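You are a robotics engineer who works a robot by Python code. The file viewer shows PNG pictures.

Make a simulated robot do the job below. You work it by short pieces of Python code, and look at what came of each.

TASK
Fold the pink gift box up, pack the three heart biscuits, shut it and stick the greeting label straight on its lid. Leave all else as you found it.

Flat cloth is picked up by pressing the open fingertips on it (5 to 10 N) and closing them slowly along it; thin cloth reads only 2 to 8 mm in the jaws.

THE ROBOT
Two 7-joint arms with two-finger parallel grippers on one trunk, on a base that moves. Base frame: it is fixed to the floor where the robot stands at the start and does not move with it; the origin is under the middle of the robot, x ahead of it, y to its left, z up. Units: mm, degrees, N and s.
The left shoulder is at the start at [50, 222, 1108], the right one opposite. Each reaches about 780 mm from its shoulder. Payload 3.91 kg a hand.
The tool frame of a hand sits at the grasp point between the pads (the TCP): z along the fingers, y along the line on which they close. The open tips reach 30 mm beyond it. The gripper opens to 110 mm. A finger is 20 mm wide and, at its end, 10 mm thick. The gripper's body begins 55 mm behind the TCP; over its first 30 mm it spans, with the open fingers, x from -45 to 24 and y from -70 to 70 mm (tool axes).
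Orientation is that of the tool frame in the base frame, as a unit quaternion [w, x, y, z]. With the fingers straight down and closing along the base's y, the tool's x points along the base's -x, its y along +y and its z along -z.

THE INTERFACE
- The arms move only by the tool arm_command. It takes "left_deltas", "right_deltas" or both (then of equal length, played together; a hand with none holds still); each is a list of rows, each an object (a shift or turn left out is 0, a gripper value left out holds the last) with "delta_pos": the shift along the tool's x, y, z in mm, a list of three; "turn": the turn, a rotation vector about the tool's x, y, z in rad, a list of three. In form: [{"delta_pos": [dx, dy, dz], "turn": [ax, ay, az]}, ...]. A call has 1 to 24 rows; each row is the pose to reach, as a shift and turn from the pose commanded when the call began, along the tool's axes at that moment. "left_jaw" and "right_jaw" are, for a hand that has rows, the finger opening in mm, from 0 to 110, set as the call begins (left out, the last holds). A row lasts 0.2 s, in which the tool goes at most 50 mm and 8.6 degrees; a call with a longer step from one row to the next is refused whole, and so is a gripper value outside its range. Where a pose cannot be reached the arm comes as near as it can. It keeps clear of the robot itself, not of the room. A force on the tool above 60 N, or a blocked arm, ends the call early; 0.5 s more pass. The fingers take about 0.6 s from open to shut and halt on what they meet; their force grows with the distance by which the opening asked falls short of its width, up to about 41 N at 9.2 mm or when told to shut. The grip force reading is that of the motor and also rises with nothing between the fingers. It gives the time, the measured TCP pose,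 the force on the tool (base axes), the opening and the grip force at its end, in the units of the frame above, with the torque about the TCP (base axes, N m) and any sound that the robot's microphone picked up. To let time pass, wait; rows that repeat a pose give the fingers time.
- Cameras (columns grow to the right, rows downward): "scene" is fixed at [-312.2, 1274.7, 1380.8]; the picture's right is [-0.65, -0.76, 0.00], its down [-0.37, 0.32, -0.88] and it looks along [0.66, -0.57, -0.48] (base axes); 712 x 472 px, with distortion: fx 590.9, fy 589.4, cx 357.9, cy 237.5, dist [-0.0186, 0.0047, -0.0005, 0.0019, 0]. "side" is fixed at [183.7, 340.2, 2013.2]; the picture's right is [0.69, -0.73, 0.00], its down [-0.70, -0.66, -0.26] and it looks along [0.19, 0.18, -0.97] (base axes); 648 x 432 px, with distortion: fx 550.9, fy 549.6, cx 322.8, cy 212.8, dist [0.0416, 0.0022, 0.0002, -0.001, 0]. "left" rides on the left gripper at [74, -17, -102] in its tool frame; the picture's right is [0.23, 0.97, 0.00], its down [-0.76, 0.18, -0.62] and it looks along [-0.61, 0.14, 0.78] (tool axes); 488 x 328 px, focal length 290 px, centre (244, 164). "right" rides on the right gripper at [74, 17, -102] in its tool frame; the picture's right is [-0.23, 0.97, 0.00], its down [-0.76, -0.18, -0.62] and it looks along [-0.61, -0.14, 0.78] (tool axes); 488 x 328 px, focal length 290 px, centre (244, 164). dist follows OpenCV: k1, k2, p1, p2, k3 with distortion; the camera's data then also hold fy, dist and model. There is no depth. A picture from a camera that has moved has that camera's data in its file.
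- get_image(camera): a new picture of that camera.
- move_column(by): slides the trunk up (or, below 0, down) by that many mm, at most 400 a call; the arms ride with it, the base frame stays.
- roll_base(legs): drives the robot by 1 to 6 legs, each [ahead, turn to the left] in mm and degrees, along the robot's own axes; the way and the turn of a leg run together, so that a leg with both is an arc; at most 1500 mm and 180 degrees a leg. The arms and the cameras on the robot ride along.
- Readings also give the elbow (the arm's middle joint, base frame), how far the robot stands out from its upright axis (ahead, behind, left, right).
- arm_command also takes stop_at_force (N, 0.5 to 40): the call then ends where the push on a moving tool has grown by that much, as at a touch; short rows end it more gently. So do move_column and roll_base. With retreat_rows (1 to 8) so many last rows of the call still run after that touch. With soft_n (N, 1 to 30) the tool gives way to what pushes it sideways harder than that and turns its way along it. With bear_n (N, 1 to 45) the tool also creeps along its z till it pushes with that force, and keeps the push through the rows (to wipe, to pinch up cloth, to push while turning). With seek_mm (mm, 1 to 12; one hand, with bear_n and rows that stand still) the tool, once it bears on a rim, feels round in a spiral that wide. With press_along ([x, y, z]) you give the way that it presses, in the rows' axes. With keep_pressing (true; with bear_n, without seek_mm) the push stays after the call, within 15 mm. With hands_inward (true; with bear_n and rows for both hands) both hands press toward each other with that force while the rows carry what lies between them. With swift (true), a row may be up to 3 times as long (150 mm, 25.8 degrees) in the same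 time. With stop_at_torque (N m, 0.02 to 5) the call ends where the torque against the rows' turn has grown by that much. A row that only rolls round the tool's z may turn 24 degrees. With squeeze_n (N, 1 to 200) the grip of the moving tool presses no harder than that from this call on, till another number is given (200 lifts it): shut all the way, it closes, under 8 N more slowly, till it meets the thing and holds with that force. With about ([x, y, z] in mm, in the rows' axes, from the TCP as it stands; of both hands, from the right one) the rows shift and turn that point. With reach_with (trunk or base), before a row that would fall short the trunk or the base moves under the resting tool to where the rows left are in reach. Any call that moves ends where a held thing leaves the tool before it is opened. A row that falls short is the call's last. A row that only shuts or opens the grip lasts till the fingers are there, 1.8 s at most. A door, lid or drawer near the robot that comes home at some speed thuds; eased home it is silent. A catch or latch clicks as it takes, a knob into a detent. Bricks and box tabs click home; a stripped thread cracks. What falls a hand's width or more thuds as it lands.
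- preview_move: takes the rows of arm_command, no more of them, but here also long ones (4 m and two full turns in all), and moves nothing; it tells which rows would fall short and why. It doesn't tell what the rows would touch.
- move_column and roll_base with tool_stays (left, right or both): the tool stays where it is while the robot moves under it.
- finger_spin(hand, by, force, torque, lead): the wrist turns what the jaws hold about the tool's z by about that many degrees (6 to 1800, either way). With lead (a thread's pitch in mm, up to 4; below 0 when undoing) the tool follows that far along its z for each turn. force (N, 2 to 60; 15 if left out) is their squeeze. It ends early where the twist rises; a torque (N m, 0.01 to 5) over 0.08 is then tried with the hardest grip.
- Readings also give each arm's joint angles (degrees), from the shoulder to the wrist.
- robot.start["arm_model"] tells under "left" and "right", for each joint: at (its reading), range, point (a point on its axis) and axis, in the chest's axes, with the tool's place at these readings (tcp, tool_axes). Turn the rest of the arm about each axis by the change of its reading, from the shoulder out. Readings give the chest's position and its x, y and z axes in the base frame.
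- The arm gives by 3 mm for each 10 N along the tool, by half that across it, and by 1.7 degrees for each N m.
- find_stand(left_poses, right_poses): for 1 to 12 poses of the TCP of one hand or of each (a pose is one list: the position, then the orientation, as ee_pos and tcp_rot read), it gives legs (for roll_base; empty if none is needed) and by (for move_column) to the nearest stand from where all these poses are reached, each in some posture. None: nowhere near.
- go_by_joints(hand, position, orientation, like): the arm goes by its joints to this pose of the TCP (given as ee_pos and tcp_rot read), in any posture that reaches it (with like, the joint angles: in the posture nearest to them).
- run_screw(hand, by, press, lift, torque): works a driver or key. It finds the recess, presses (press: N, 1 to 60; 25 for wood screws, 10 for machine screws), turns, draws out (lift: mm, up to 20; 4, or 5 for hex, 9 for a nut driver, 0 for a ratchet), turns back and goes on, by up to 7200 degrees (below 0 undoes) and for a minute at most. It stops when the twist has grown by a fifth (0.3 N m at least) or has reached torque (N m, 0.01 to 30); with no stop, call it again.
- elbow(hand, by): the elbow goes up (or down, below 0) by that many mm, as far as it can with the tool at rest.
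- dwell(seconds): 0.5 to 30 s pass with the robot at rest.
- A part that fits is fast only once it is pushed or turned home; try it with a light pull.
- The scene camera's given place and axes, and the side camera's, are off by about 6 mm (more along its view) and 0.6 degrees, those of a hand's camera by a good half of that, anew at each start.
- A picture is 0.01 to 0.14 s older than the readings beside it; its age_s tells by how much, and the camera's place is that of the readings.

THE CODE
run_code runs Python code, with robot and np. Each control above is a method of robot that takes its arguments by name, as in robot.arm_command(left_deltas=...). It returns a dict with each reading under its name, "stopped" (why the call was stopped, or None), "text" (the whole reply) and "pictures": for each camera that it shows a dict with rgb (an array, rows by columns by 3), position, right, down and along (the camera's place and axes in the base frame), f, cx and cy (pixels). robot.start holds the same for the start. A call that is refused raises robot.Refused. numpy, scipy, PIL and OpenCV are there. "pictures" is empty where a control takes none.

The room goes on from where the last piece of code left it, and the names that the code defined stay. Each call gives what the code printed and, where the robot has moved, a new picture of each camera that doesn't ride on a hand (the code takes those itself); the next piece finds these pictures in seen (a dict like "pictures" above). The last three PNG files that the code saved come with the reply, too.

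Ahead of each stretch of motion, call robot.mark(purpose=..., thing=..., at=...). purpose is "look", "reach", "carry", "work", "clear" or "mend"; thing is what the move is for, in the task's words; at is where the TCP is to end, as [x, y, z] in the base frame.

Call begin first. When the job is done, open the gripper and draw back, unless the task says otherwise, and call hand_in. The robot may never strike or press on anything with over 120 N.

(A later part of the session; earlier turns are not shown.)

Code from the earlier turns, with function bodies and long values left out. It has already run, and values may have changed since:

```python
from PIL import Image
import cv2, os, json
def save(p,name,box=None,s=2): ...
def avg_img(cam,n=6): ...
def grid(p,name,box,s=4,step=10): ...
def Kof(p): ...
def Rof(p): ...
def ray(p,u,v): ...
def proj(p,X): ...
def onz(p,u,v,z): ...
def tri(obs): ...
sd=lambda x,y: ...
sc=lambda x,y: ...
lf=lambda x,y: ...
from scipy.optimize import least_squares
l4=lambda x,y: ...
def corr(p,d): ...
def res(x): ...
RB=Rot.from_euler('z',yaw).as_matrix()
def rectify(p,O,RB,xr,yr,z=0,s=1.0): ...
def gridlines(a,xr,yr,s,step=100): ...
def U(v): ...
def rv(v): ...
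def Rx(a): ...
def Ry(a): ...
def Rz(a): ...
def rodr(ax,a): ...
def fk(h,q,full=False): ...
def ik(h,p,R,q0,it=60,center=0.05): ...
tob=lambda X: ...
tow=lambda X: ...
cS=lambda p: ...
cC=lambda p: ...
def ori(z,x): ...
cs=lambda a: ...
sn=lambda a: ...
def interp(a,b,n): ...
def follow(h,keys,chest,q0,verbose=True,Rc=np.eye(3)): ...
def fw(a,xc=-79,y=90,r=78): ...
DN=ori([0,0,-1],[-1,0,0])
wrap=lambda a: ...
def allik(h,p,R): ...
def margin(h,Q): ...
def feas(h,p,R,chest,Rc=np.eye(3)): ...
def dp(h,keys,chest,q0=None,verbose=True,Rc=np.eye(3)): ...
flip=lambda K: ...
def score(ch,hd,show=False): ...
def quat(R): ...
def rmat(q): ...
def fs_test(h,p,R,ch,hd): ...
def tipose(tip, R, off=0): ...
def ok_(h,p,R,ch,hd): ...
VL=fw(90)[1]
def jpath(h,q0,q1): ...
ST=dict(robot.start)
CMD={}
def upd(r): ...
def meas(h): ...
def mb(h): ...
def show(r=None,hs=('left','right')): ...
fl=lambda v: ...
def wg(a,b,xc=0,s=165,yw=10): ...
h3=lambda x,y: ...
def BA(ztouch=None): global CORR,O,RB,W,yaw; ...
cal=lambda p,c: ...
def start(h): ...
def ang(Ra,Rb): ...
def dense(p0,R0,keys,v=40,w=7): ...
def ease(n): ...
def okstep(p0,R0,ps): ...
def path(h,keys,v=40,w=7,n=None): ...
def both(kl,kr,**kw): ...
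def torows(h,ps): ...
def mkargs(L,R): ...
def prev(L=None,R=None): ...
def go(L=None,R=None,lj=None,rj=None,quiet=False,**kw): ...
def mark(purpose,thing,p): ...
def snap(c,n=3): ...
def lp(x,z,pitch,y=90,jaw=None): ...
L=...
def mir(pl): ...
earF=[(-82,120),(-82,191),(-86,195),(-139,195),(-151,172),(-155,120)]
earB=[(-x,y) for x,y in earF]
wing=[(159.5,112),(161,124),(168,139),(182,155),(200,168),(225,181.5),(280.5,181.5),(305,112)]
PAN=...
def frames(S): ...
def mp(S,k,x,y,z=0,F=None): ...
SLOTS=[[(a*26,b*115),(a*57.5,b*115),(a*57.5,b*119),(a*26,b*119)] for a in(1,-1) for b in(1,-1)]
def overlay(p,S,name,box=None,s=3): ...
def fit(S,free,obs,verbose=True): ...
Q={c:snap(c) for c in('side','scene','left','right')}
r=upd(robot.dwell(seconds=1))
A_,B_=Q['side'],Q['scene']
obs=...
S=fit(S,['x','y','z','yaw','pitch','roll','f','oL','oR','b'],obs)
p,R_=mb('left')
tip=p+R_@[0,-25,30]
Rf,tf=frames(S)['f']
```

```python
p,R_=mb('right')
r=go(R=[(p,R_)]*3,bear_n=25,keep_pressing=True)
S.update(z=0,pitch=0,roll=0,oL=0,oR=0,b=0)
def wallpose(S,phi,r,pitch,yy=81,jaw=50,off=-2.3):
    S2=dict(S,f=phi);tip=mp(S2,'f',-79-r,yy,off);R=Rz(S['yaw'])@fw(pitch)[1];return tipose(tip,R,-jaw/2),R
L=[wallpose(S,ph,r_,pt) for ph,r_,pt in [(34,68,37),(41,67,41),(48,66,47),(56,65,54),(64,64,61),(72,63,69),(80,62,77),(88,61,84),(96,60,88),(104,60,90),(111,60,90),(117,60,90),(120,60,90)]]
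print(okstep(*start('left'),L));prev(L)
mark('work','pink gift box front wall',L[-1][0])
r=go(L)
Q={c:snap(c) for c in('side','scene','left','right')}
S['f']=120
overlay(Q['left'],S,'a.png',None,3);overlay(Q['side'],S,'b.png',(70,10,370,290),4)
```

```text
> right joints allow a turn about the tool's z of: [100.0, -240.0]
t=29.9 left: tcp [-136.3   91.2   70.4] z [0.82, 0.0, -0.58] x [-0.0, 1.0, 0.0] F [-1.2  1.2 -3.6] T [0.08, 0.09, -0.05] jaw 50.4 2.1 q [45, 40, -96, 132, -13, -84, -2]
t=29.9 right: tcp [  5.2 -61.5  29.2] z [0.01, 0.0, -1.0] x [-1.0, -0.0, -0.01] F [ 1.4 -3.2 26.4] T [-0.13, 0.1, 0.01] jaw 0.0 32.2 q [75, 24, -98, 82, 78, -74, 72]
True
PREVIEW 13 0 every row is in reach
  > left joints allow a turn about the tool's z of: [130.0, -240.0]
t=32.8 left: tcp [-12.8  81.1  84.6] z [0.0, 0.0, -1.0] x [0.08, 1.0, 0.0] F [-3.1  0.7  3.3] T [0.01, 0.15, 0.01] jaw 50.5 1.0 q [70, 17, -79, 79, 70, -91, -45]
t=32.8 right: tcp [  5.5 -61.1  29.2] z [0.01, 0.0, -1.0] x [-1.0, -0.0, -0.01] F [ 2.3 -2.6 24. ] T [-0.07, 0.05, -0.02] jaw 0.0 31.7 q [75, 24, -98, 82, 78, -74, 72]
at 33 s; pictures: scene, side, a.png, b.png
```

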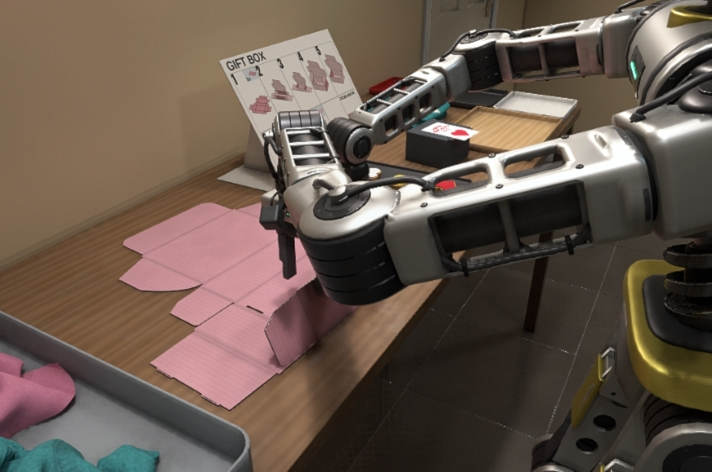

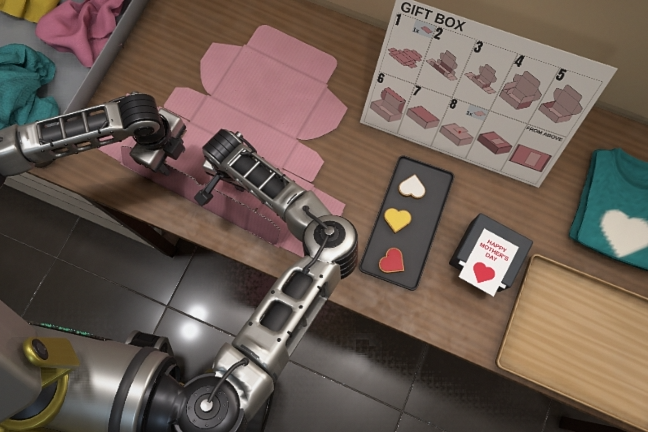

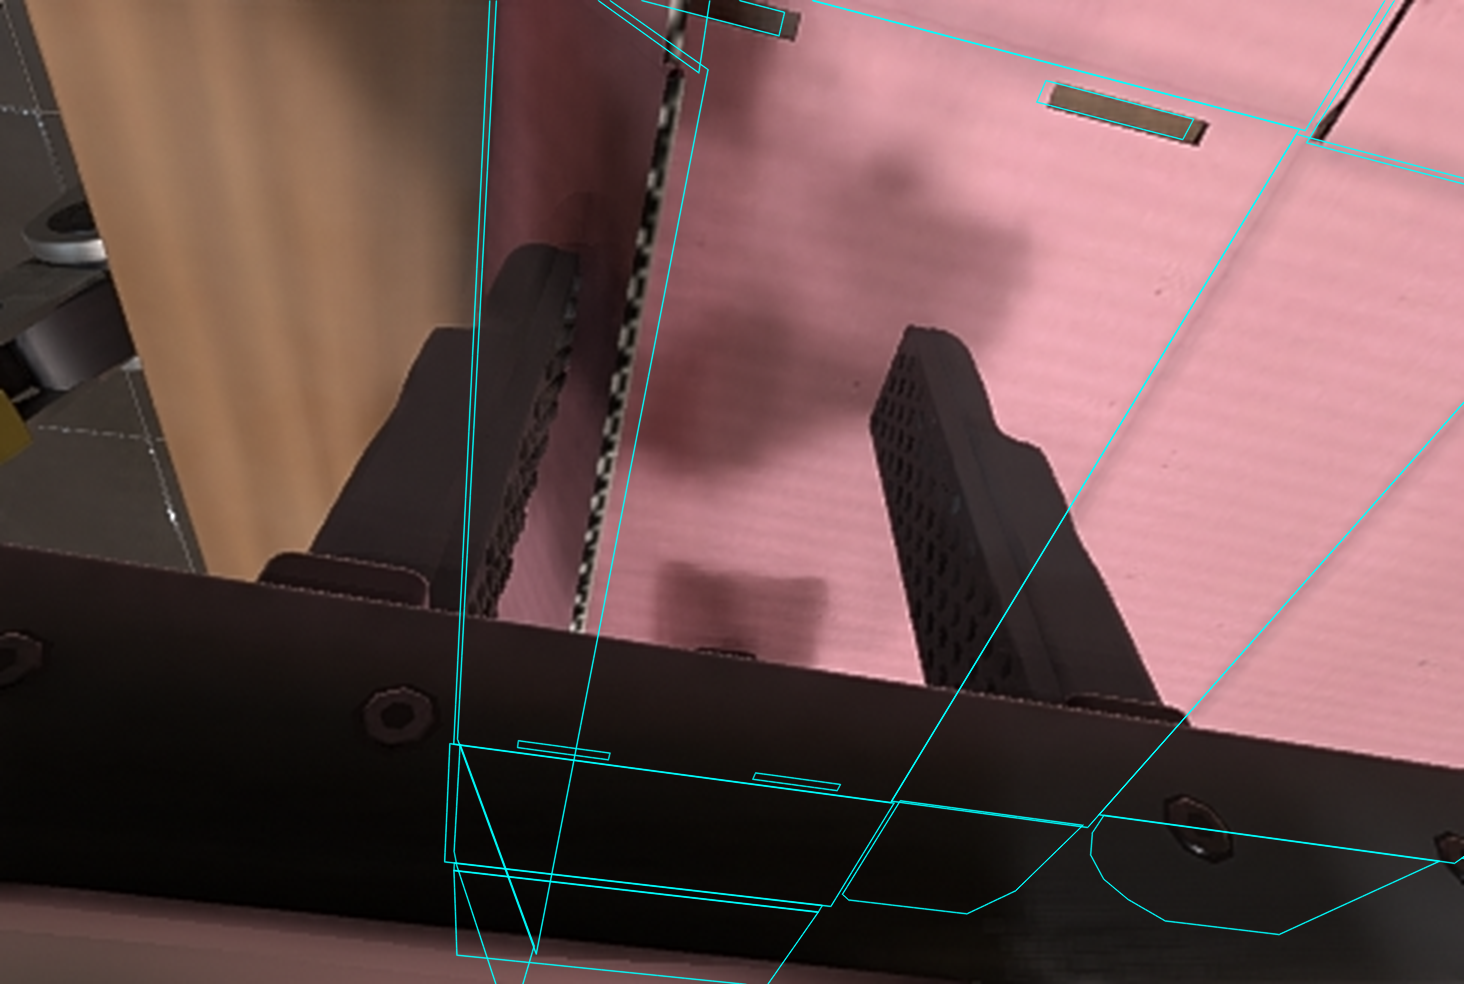

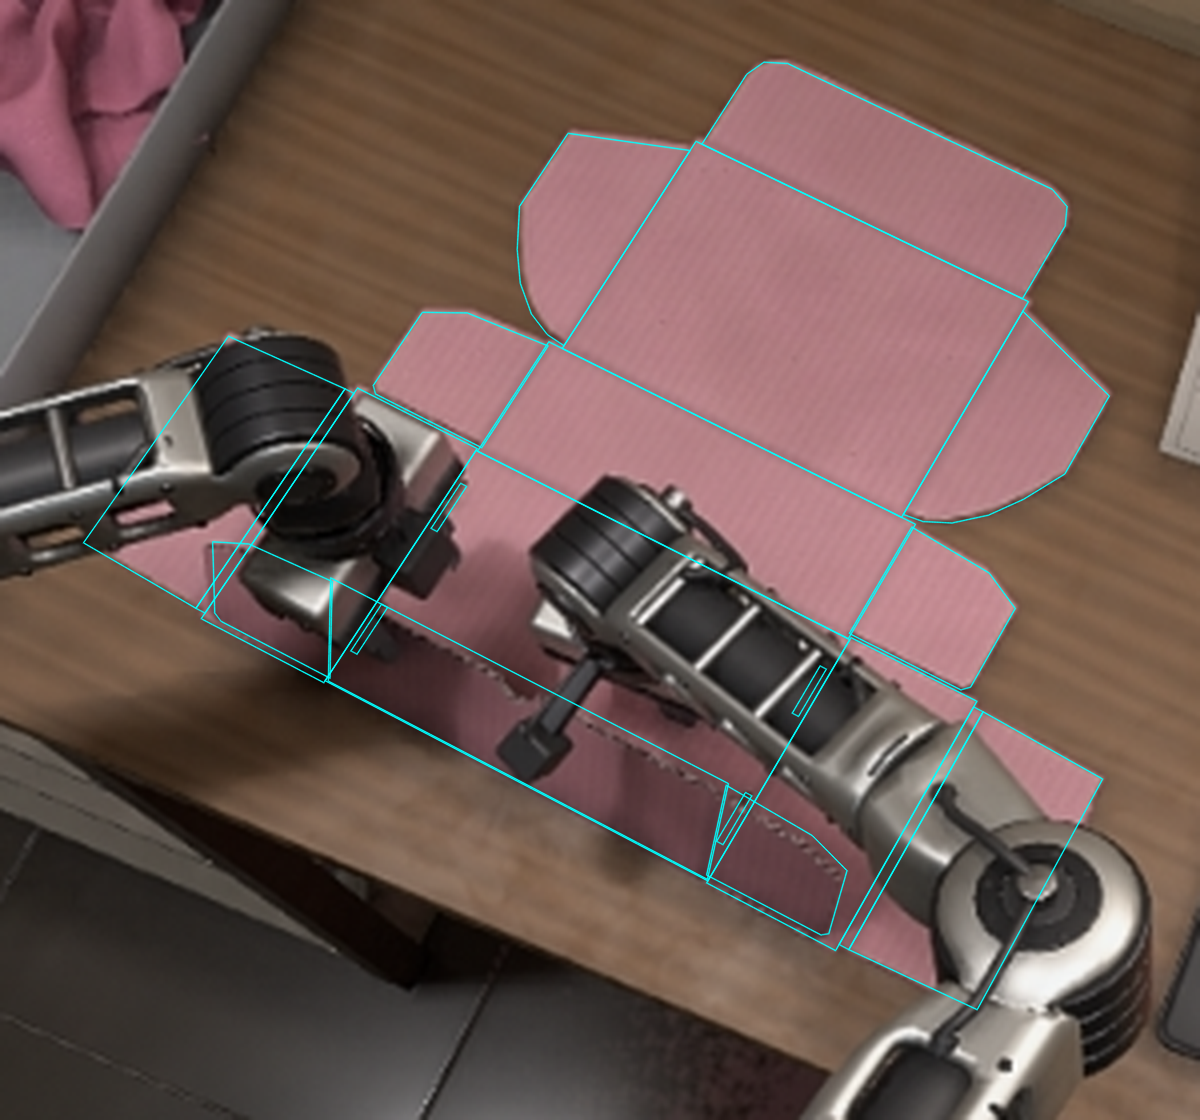

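```python
obs=[(Q['left'],'base',(41.8,117),h3(1127,114)),(Q['left'],'base',(-26,115),h3(794,41)),(Q['left'],'f',(-157,121,-1),h3(676,66)),(Q['side'],'wR',(280.5,-181.5),(70+1110/4-.5,10+396/4-.5)),(Q['side'],'wL',(280.5,181.5),(70+570/4-.5,10+131/4-.5)),(Q['side'],'iR',(73,-284.5),(70+1103/4-.5,10+778/4-.5))]
S=fit(S,['x','y','yaw','f'],obs)
def bp(S,x,y,z): return mp(S,'base',x,y,z)
RL=Rz(S['yaw'])@VL
L=path('left',[(bp(S,-55,81,84),RL),(bp(S,-82,81,78),RL)],v=15)
mark('reach','pink gift box front wall',L[-1][0])
r=go(L)
Q={c:snap(c) for c in('side','scene','left')}
overlay(Q['left'],dict(S,f=90),'a.png',None,3)
```

```text
{'x': 10.7, 'y': -0.1, 'yaw': -4.6, 'f': 115.3} res [0.3 1.  0.2 0.6 0.6 0.2]
  > left joints allow a turn about the tool's z of: [130.0, -220.0]
t=34.8 left: tcp [-64.6  85.8  78.2] z [0.0, 0.0, -1.0] x [0.08, 1.0, 0.0] F [-1.1 -0.4  1. ] T [0.03, 0.04, 0.02] jaw 50.3 0.6 q [68, 24, -81, 95, 70, -91, -36]
t=34.8 right: tcp [  3.7 -61.7  29.1] z [0.01, 0.0, -1.0] x [-1.0, -0.0, -0.01] F [ 2.5 -3.8 24.8] T [-0.09, 0.07, -0.02] jaw 0.0 31.8 q [75, 24, -98, 82, 78, -74, 72]
at 35 s; pictures: scene, side, a.png
```

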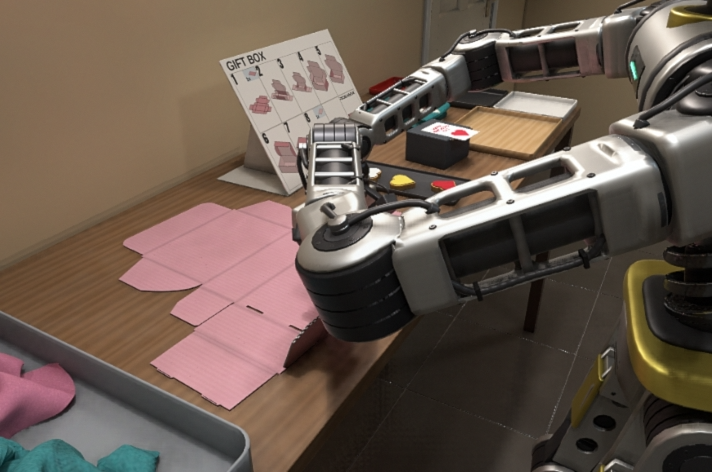

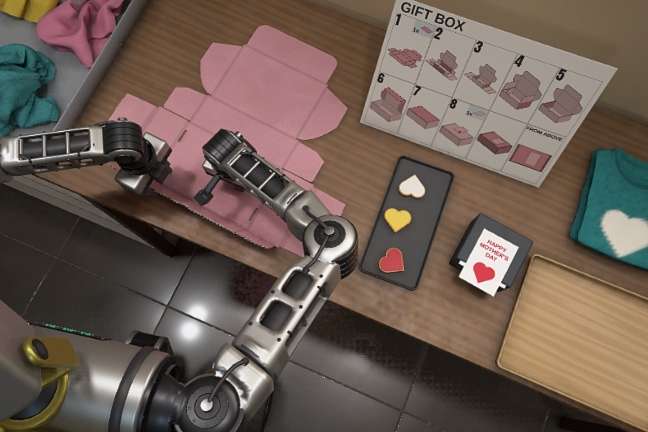

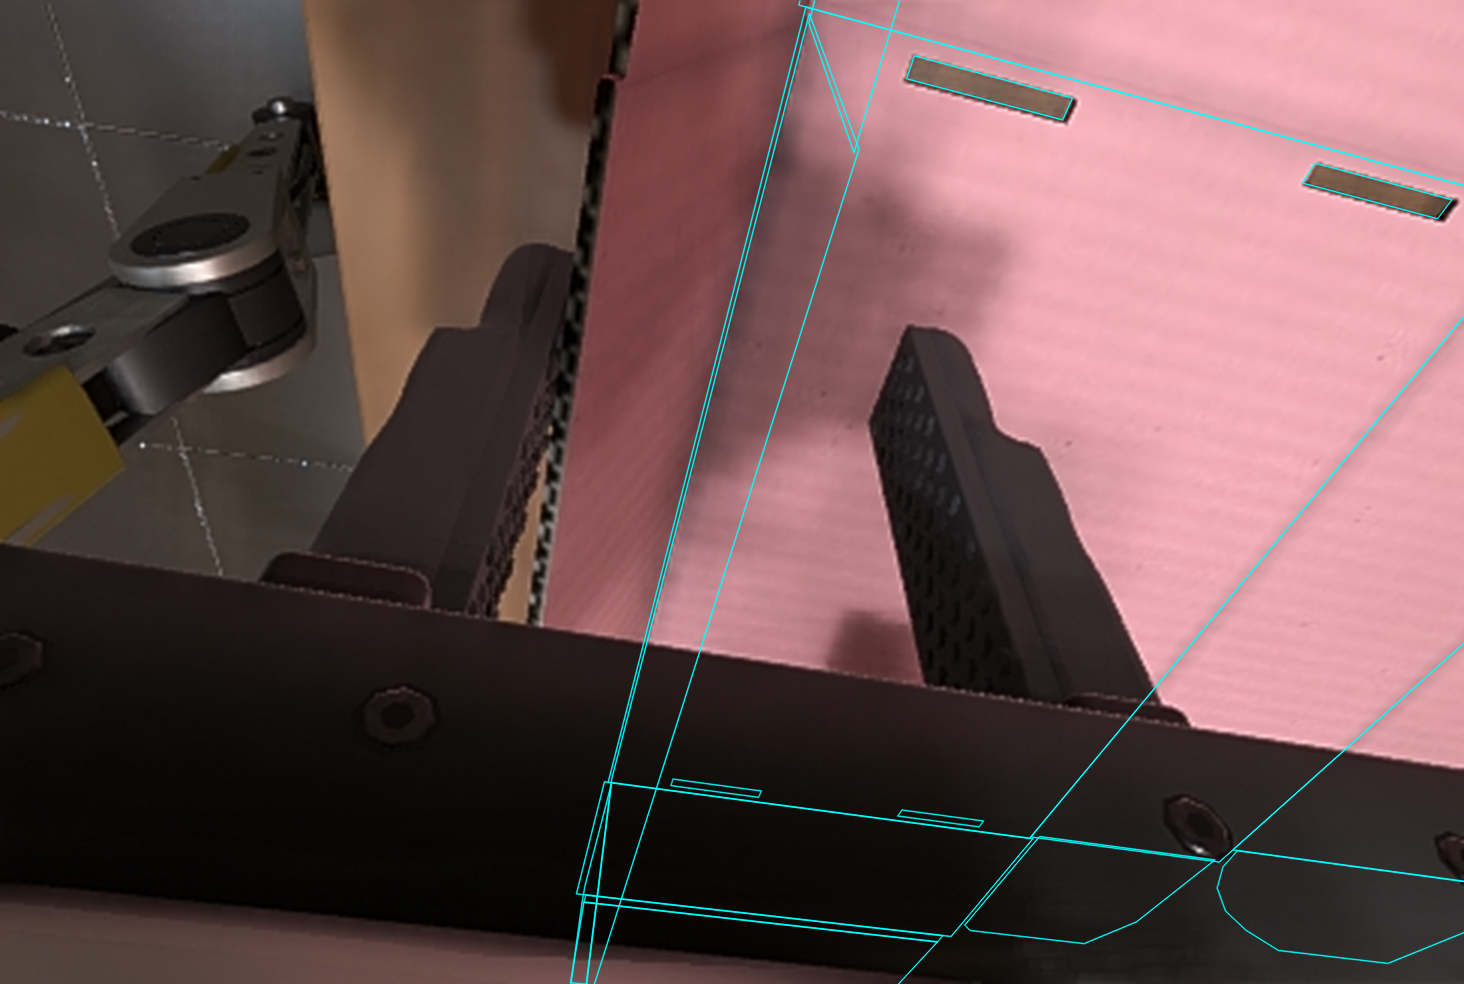

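```python
S=fit(S,['f'],[(Q['left'],'f',(-157,121,-1),h3(610,78))])
r=upd(robot.dwell(seconds=1.5));show(r)
def crease_M(h,pt,axis):
    p,_=mb(h);F=RB.T@np.array(ST[h+'_ft_force']);T_=RB.T@np.array(ST[h+'_torque'])
    return (T_+np.cross((p-pt)/1000,F))@axis
print(crease_M('left',bp(S,-79,0,-1),Rz(S['yaw'])[:,1]));print(r['text'])
```

```text
{'f': -57.5} res [55.7]
t=36.3 left: tcp [-64.5  85.9  78. ] z [0.0, 0.0, -1.0] x [0.08, 1.0, 0.0] F [-1.2  0.3 -0.1] T [0.02, 0.02, -0.02] jaw 50.3 0.5 q [68, 24, -81, 95, 70, -91, -36]
t=36.3 right: tcp [  3.7 -61.7  29.1] z [0.01, 0.0, -1.0] x [-1.0, -0.0, -0.01] F [ 2.4 -3.  24. ] T [-0.09, 0.04, -0.01] jaw 0.0 32.3 q [75, 24, -98, 82, 78, -74, 72]
-0.07710718447242602
time: 36.3
left_ee_pos: [229.5, 848.8, 931.1]
left_tcp_rot: [-0.001, 0.607, 0.795, 0.002]
left_ft_force: [-1.2, -0.1, -0.1]
left_mean force: [-1.49, -0.08, 0.73]
left_torque: [0.01, 0.02, -0.02]
left_grip_width: 50.3
left_gripper_force: 0.5
left_joint angles: [67.5, 24.4, -81.2, 94.8, 69.5, -91.0, -36.5]
left_elbow: [-9.7, 1014.5, 1124.3]
right_ee_pos: [343.5, 732.9, 882.2]
right_tcp_rot: [0.004, -0.172, 0.985, 0.003]
right_ft_force: [3.3, -2.0, 24.0]
right_mean force: [3.13, -1.59, 24.07]
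right_still pressing with: 25
right_torque: [-0.1, 0.01, -0.01]
right_grip_width: 0.0
right_gripper_force: 32.3
right_joint angles: [75.3, 24.0, -98.1, 82.4, 77.6, -74.2, 71.7]
right_elbow: [330.3, 455.7, 1154.1]
trunk travel left (down, up): [-469.0, 14.0]
robot x, y, heading: [-109.8, 572.5, 30.3]
stands out: [519.0, 293.0, 389.0, 391.0]
chest position: [-110.6, 574.0, 1225.7]
chest axes: [[0.8619, 0.507, 0.0019], [-0.507, 0.862, -0.0001], [-0.0017, -0.0009, 1.0]]
at 36 s; pictures: scene, side
```

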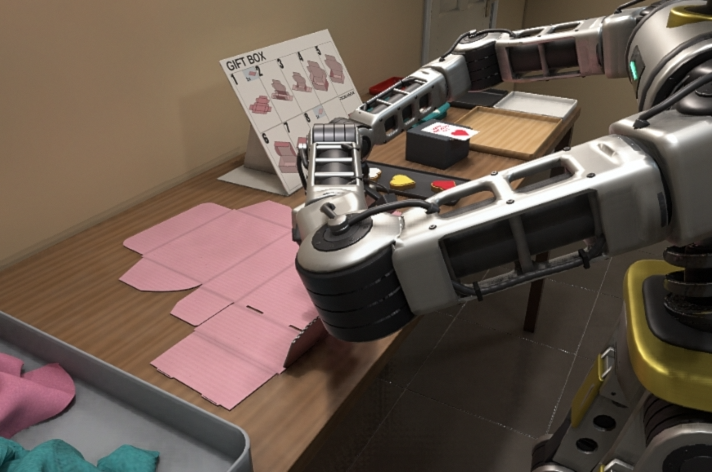

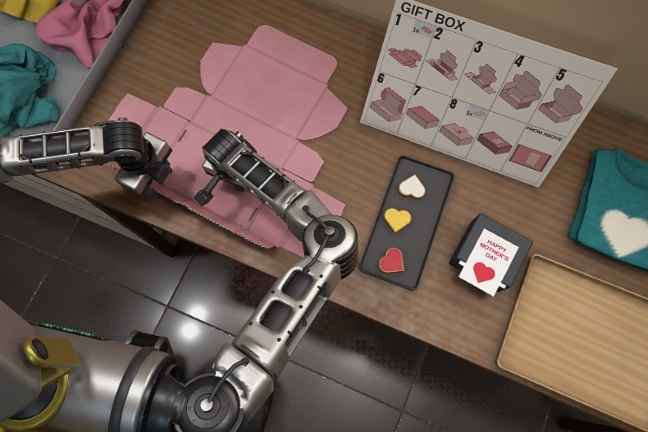

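```python
S['f']=70;S=fit(S,['f'],[(Q['left'],'f',(-157,121,-1),h3(610,78))])
def mf(h,S=None): 
    v=RB.T@np.array(ST[h+'_mean force']);return np.round(Rz(-S['yaw'])@v if S else v,2).tolist()
for i in range(2):
    r=upd(robot.dwell(seconds=3));print(ST['time'],mf('left',S))
```

```text
{'f': 70.1} res [1.]
39.3 [-1.36, -0.06, 0.72]
42.3 [-1.39, -0.15, 0.63]
at 42 s; pictures: scene, side
```

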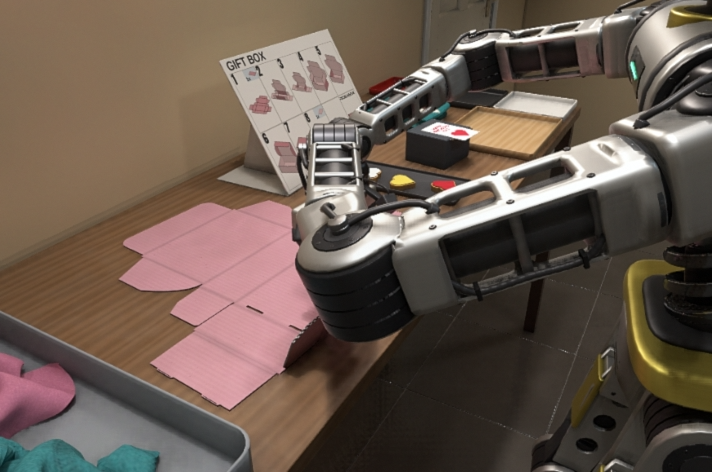

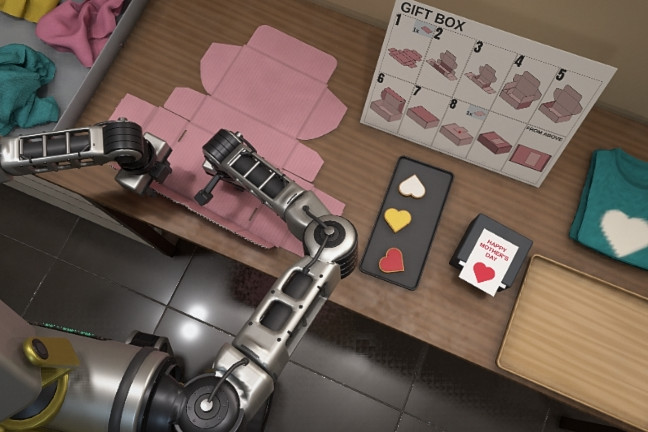

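```python
L=[wallpose(S,ph,r_,90,off=-3) for ph,r_ in [(76,55),(88,57),(102,59),(116,60),(128,60),(137,60),(141,60)]]
L=L+[L[-1]]*3
mark('work','pink gift box front wall',L[-1][0])
r=go(L);print(mf('left',S))
Q={c:snap(c) for c in('left',)}
overlay(Q['left'],dict(S,f=140),'a.png',None,2);0
```

```text
> left joints allow a turn about the tool's z of: [120.0, -260.0]
t=44.4 left: tcp [ 7.4 81.7 70.1] z [-0.01, 0.0, -1.0] x [0.08, 1.0, 0.0] F [-4.9  0.9  4.4] T [-0.03, 0.25, -0.02] jaw 50.7 1.8 q [70, 14, -80, 71, 70, -89, -50]
t=44.4 right: tcp [  3.6 -61.7  29.1] z [0.01, 0.0, -1.0] x [-1.0, -0.0, -0.01] F [ 3.8 -2.8 25.6] T [-0.1, 0.07, 0.0] jaw 0.0 31.5 q [75, 24, -98, 82, 78, -74, 72]
[-4.94, 0.48, 5.05]
at 44 s; pictures: scene, side, a.png
```

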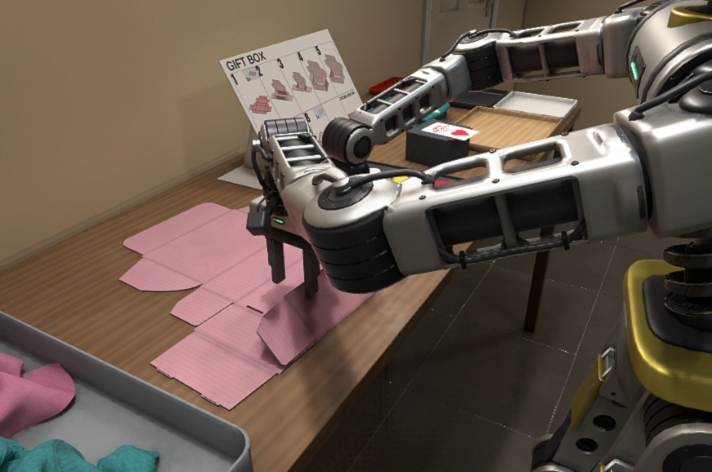

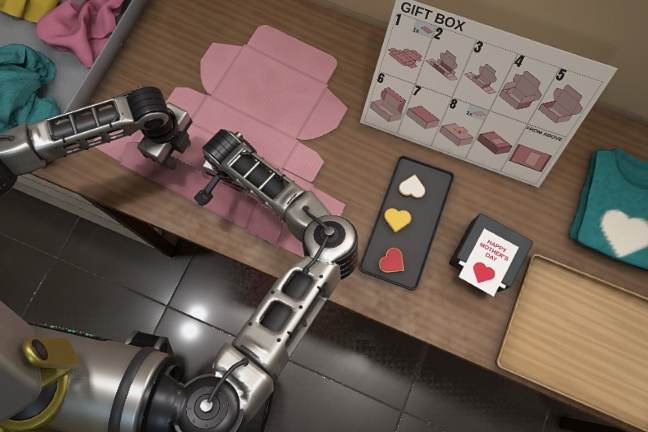

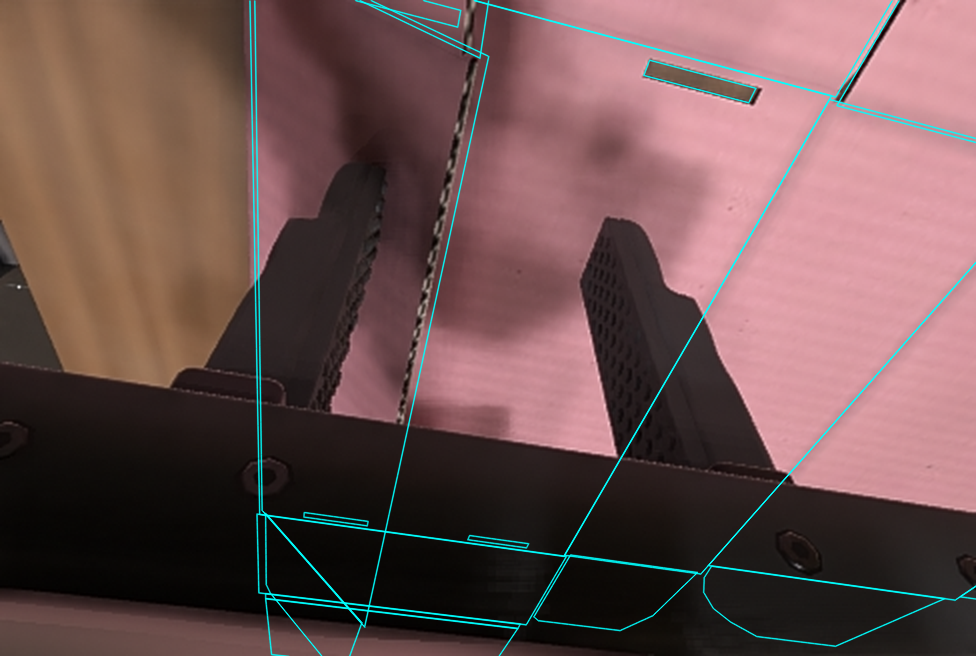

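```python
S=fit(dict(S,f=137),['f'],[(Q['left'],'f',(-157,121,-1),lf(471,55))])
Rp=path('right',[([12,-70,70],DN),([40,-130,120],Rx(15)@DN)],v=35)
mark('clear','pink gift box',Rp[-1][0])
L=[wallpose(S,ph,60,90,off=-3) for ph in [141,141,143,148,153,158,162,165,167,167,167,167]]
mark('work','pink gift box front wall',L[-1][0])
r=go(L,Rp);print(mf('left',S))
Q={c:snap(c) for c in('left','side','scene')}
overlay(Q['left'],dict(S,f=165),'a.png',None,2);0
```

```text
{'f': 137.1} res [0.8]
  > left joints allow a turn about the tool's z of: [120.0, -260.0]
  > right joints allow a turn about the tool's z of: [110.0, -220.0]
t=47.7 left: tcp [21.1 79.9 55.9] z [-0.02, 0.0, -1.0] x [0.08, 1.0, -0.0] F [-7.4  2.9 26.5] T [0.07, 0.89, -0.09] jaw 50.7 4.0 q [70, 10, -80, 63, 70, -87, -54]
t=47.7 right: tcp [  39.8 -131.1  106. ] z [-0.01, 0.26, -0.97] x [-1.0, 0.0, 0.01] F [ 0.5 -0.6  0. ] T [-0.01, -0.02, 0.01] jaw 0.0 32.0 q [78, 43, -89, 89, 90, -71, 56]
[-8.68, 3.08, 28.3]
at 50 s; pictures: scene, side, a.png
```

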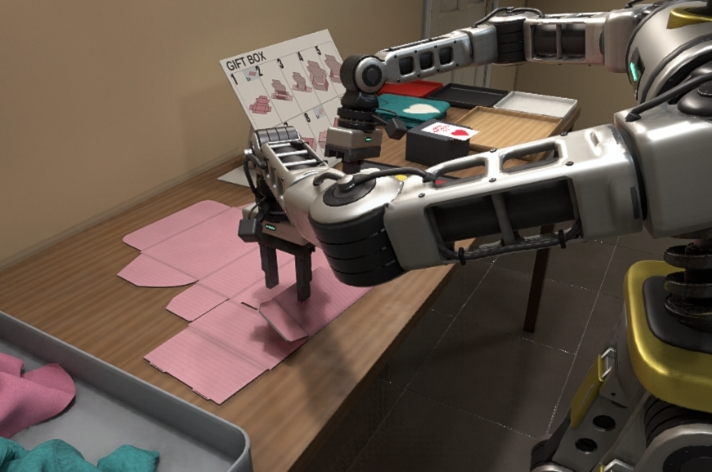

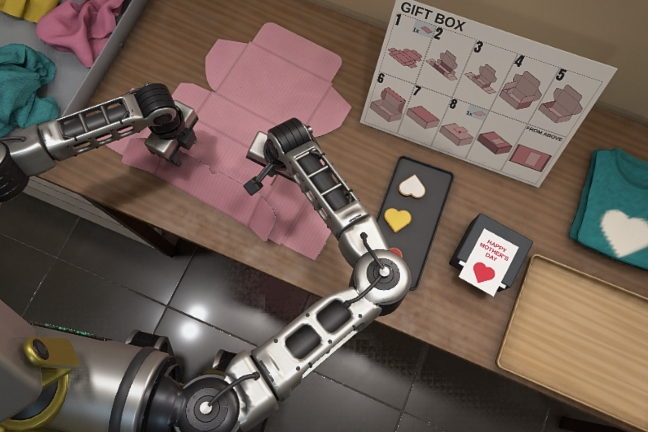

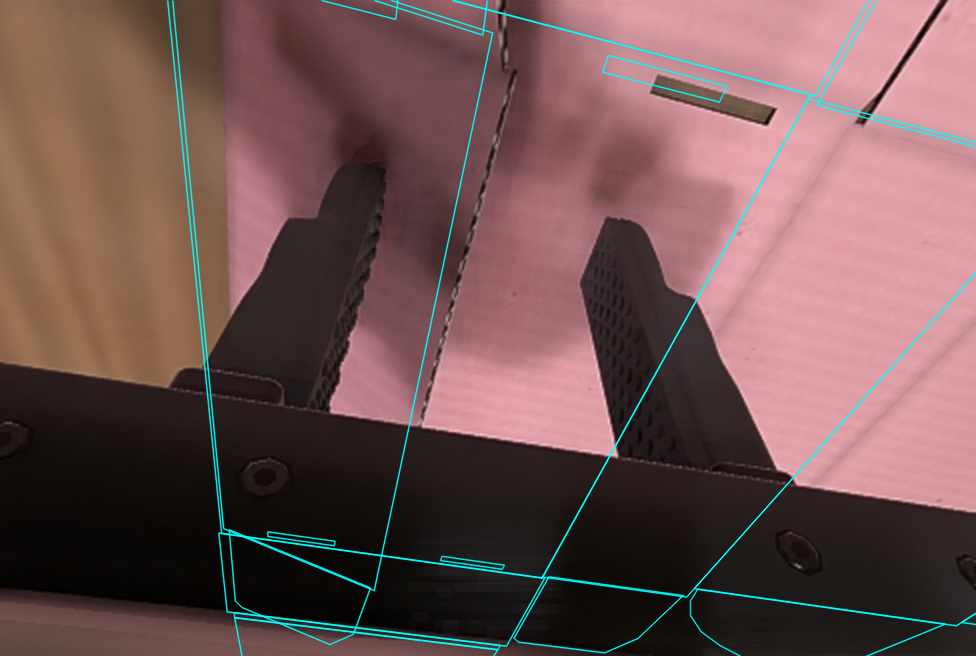

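```python
save(Q['side'],'a.png',(70,10,370,290),5);save(Q['scene'],'b.png',(100,190,480,430),4)
```

```text
at 50 s; pictures: a.png, b.png
```

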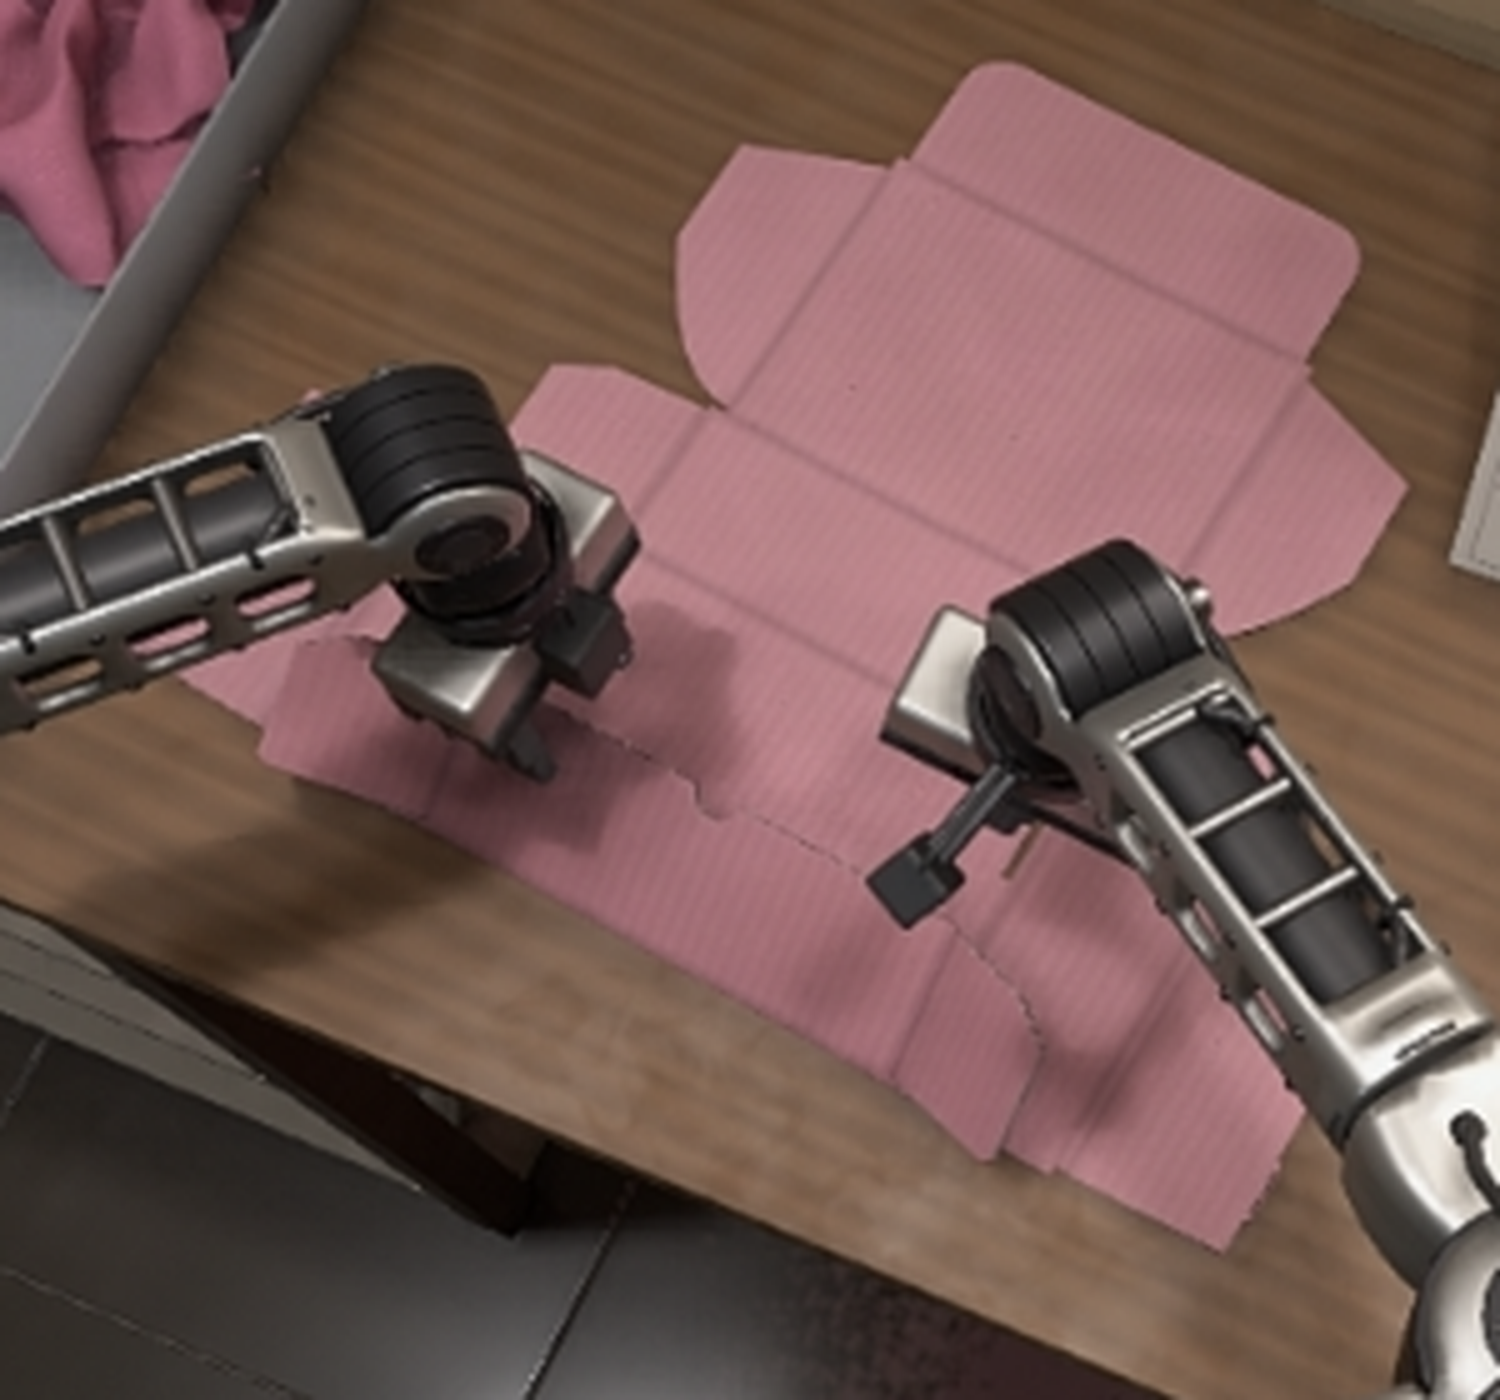

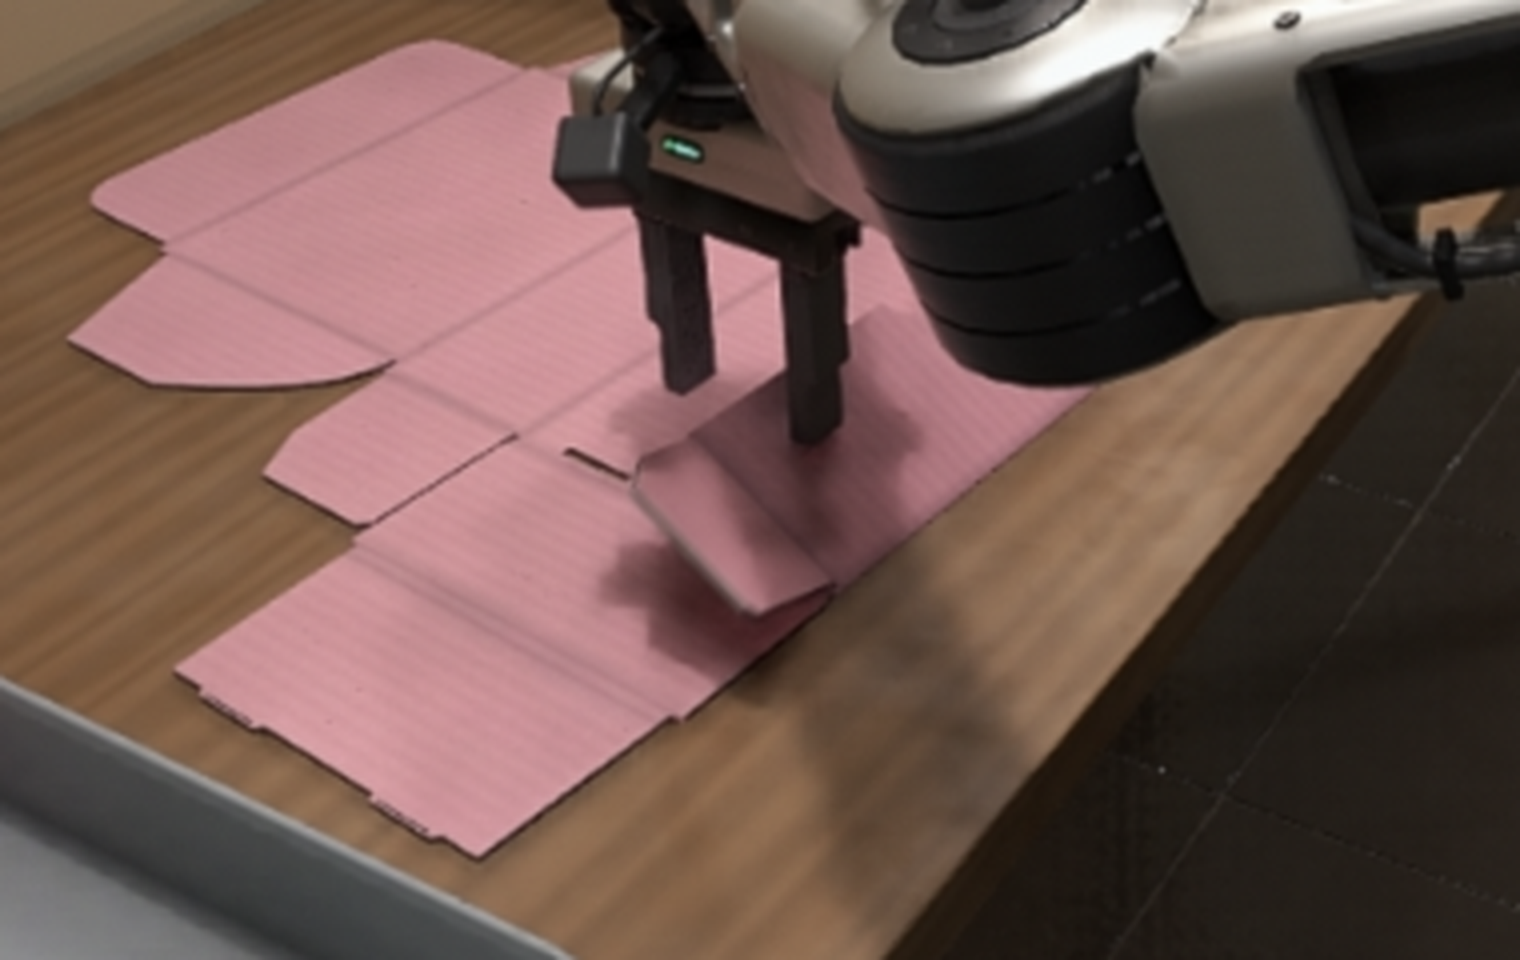

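```python
A_,B_=Q['side'],Q['scene']
obs=[(A_,'wR',(280.5,-181.5),sd(1410,487)),(A_,'wL',(280.5,181.5),sd(744,144)),(A_,'iR',(-73,-284.5),sd(1224,1251)),(A_,'f',(-146.5,0,-2),sd(710,820)),(A_,'eFR',(-139,-195,-1),sd(1044,1046)),(A_,'eFR',(-84,-194,-1),sd(988,1160)),(A_,'eFL',(-84,194,-1),sd(260,757)),
(B_,'iL',(-73,284.5),sc(479,856)),(B_,'iL',(73,284.5),sc(174,669)),(B_,'wL',(280.5,181.5),sc(67,340)),(B_,'eFL',(-139,195,-1),sc(633,488)),(B_,'eFL',(-84,194,-1),sc(750,612)),
(Q['left'],'base',(41.8,117),lf(713,99)),(Q['left'],'f',(-157,121,-1),lf(514,70))]
S=fit(dict(S,f=147),['x','y','yaw','f','eFL','eFR'],obs)
p,R_=mb('left');tip=p+R_@[0,-25,30];Rf,tf=frames(S)['f'];print('tip in wall coords',Rf.T@(tip-tf))
```

```text
{'x': 21.8, 'y': -2.1, 'yaw': -5.7, 'f': 148.8, 'eFL': -33.0, 'eFR': -31.7} res [0.1 0.1 0.8 1.3 0.6 0.2 0.4 1.  0.6 0.6 0.8 0.3 0.9 0.6]
tip in wall coords [-131.3   81.    -1.4]
at 50 s; pictures: none, as the robot has not moved
```

```python
L=[wallpose(S,ph,r_,90,off=-3) for ph,r_ in [(146,53),(138,53),(126,53),(110,52),(90,51),(70,51),(60,54),(58,55)]]
mark('reach','pink gift box front wall',L[-1][0])
r=go(L+[L[-1]]*2);print(mf('left',S))
Q={c:snap(c) for c in('left','side','scene')}
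overlay(Q['left'],dict(S,f=90,eFL=0,eFR=0),'a.png',None,3);save(Q['side'],'b.png',(70,10,370,290),5);save(Q['scene'],'c.png',(100,190,480,430),4)
```

```text
> left joints allow a turn about the tool's z of: [130.0, -230.0]
t=52.7 left: tcp [-53.7  86.2  73.4] z [-0.0, -0.0, -1.0] x [0.1, 0.99, -0.0] F [-0.2  0.2  0.4] T [0.01, -0.03, -0.01] jaw 50.2 0.0 q [68, 23, -81, 92, 70, -90, -40]
t=52.7 right: tcp [  41.2 -130.2  105.2] z [-0.01, 0.26, -0.97] x [-1.0, 0.0, 0.01] F [0.3 0.1 0.6] T [-0.02, -0.03, 0.0] jaw 0.0 31.8 q [78, 42, -89, 89, 91, -71, 55]
[0.18, 0.08, 0.17]
at 53 s; pictures: scene, side, a.png, b.png, c.png
```

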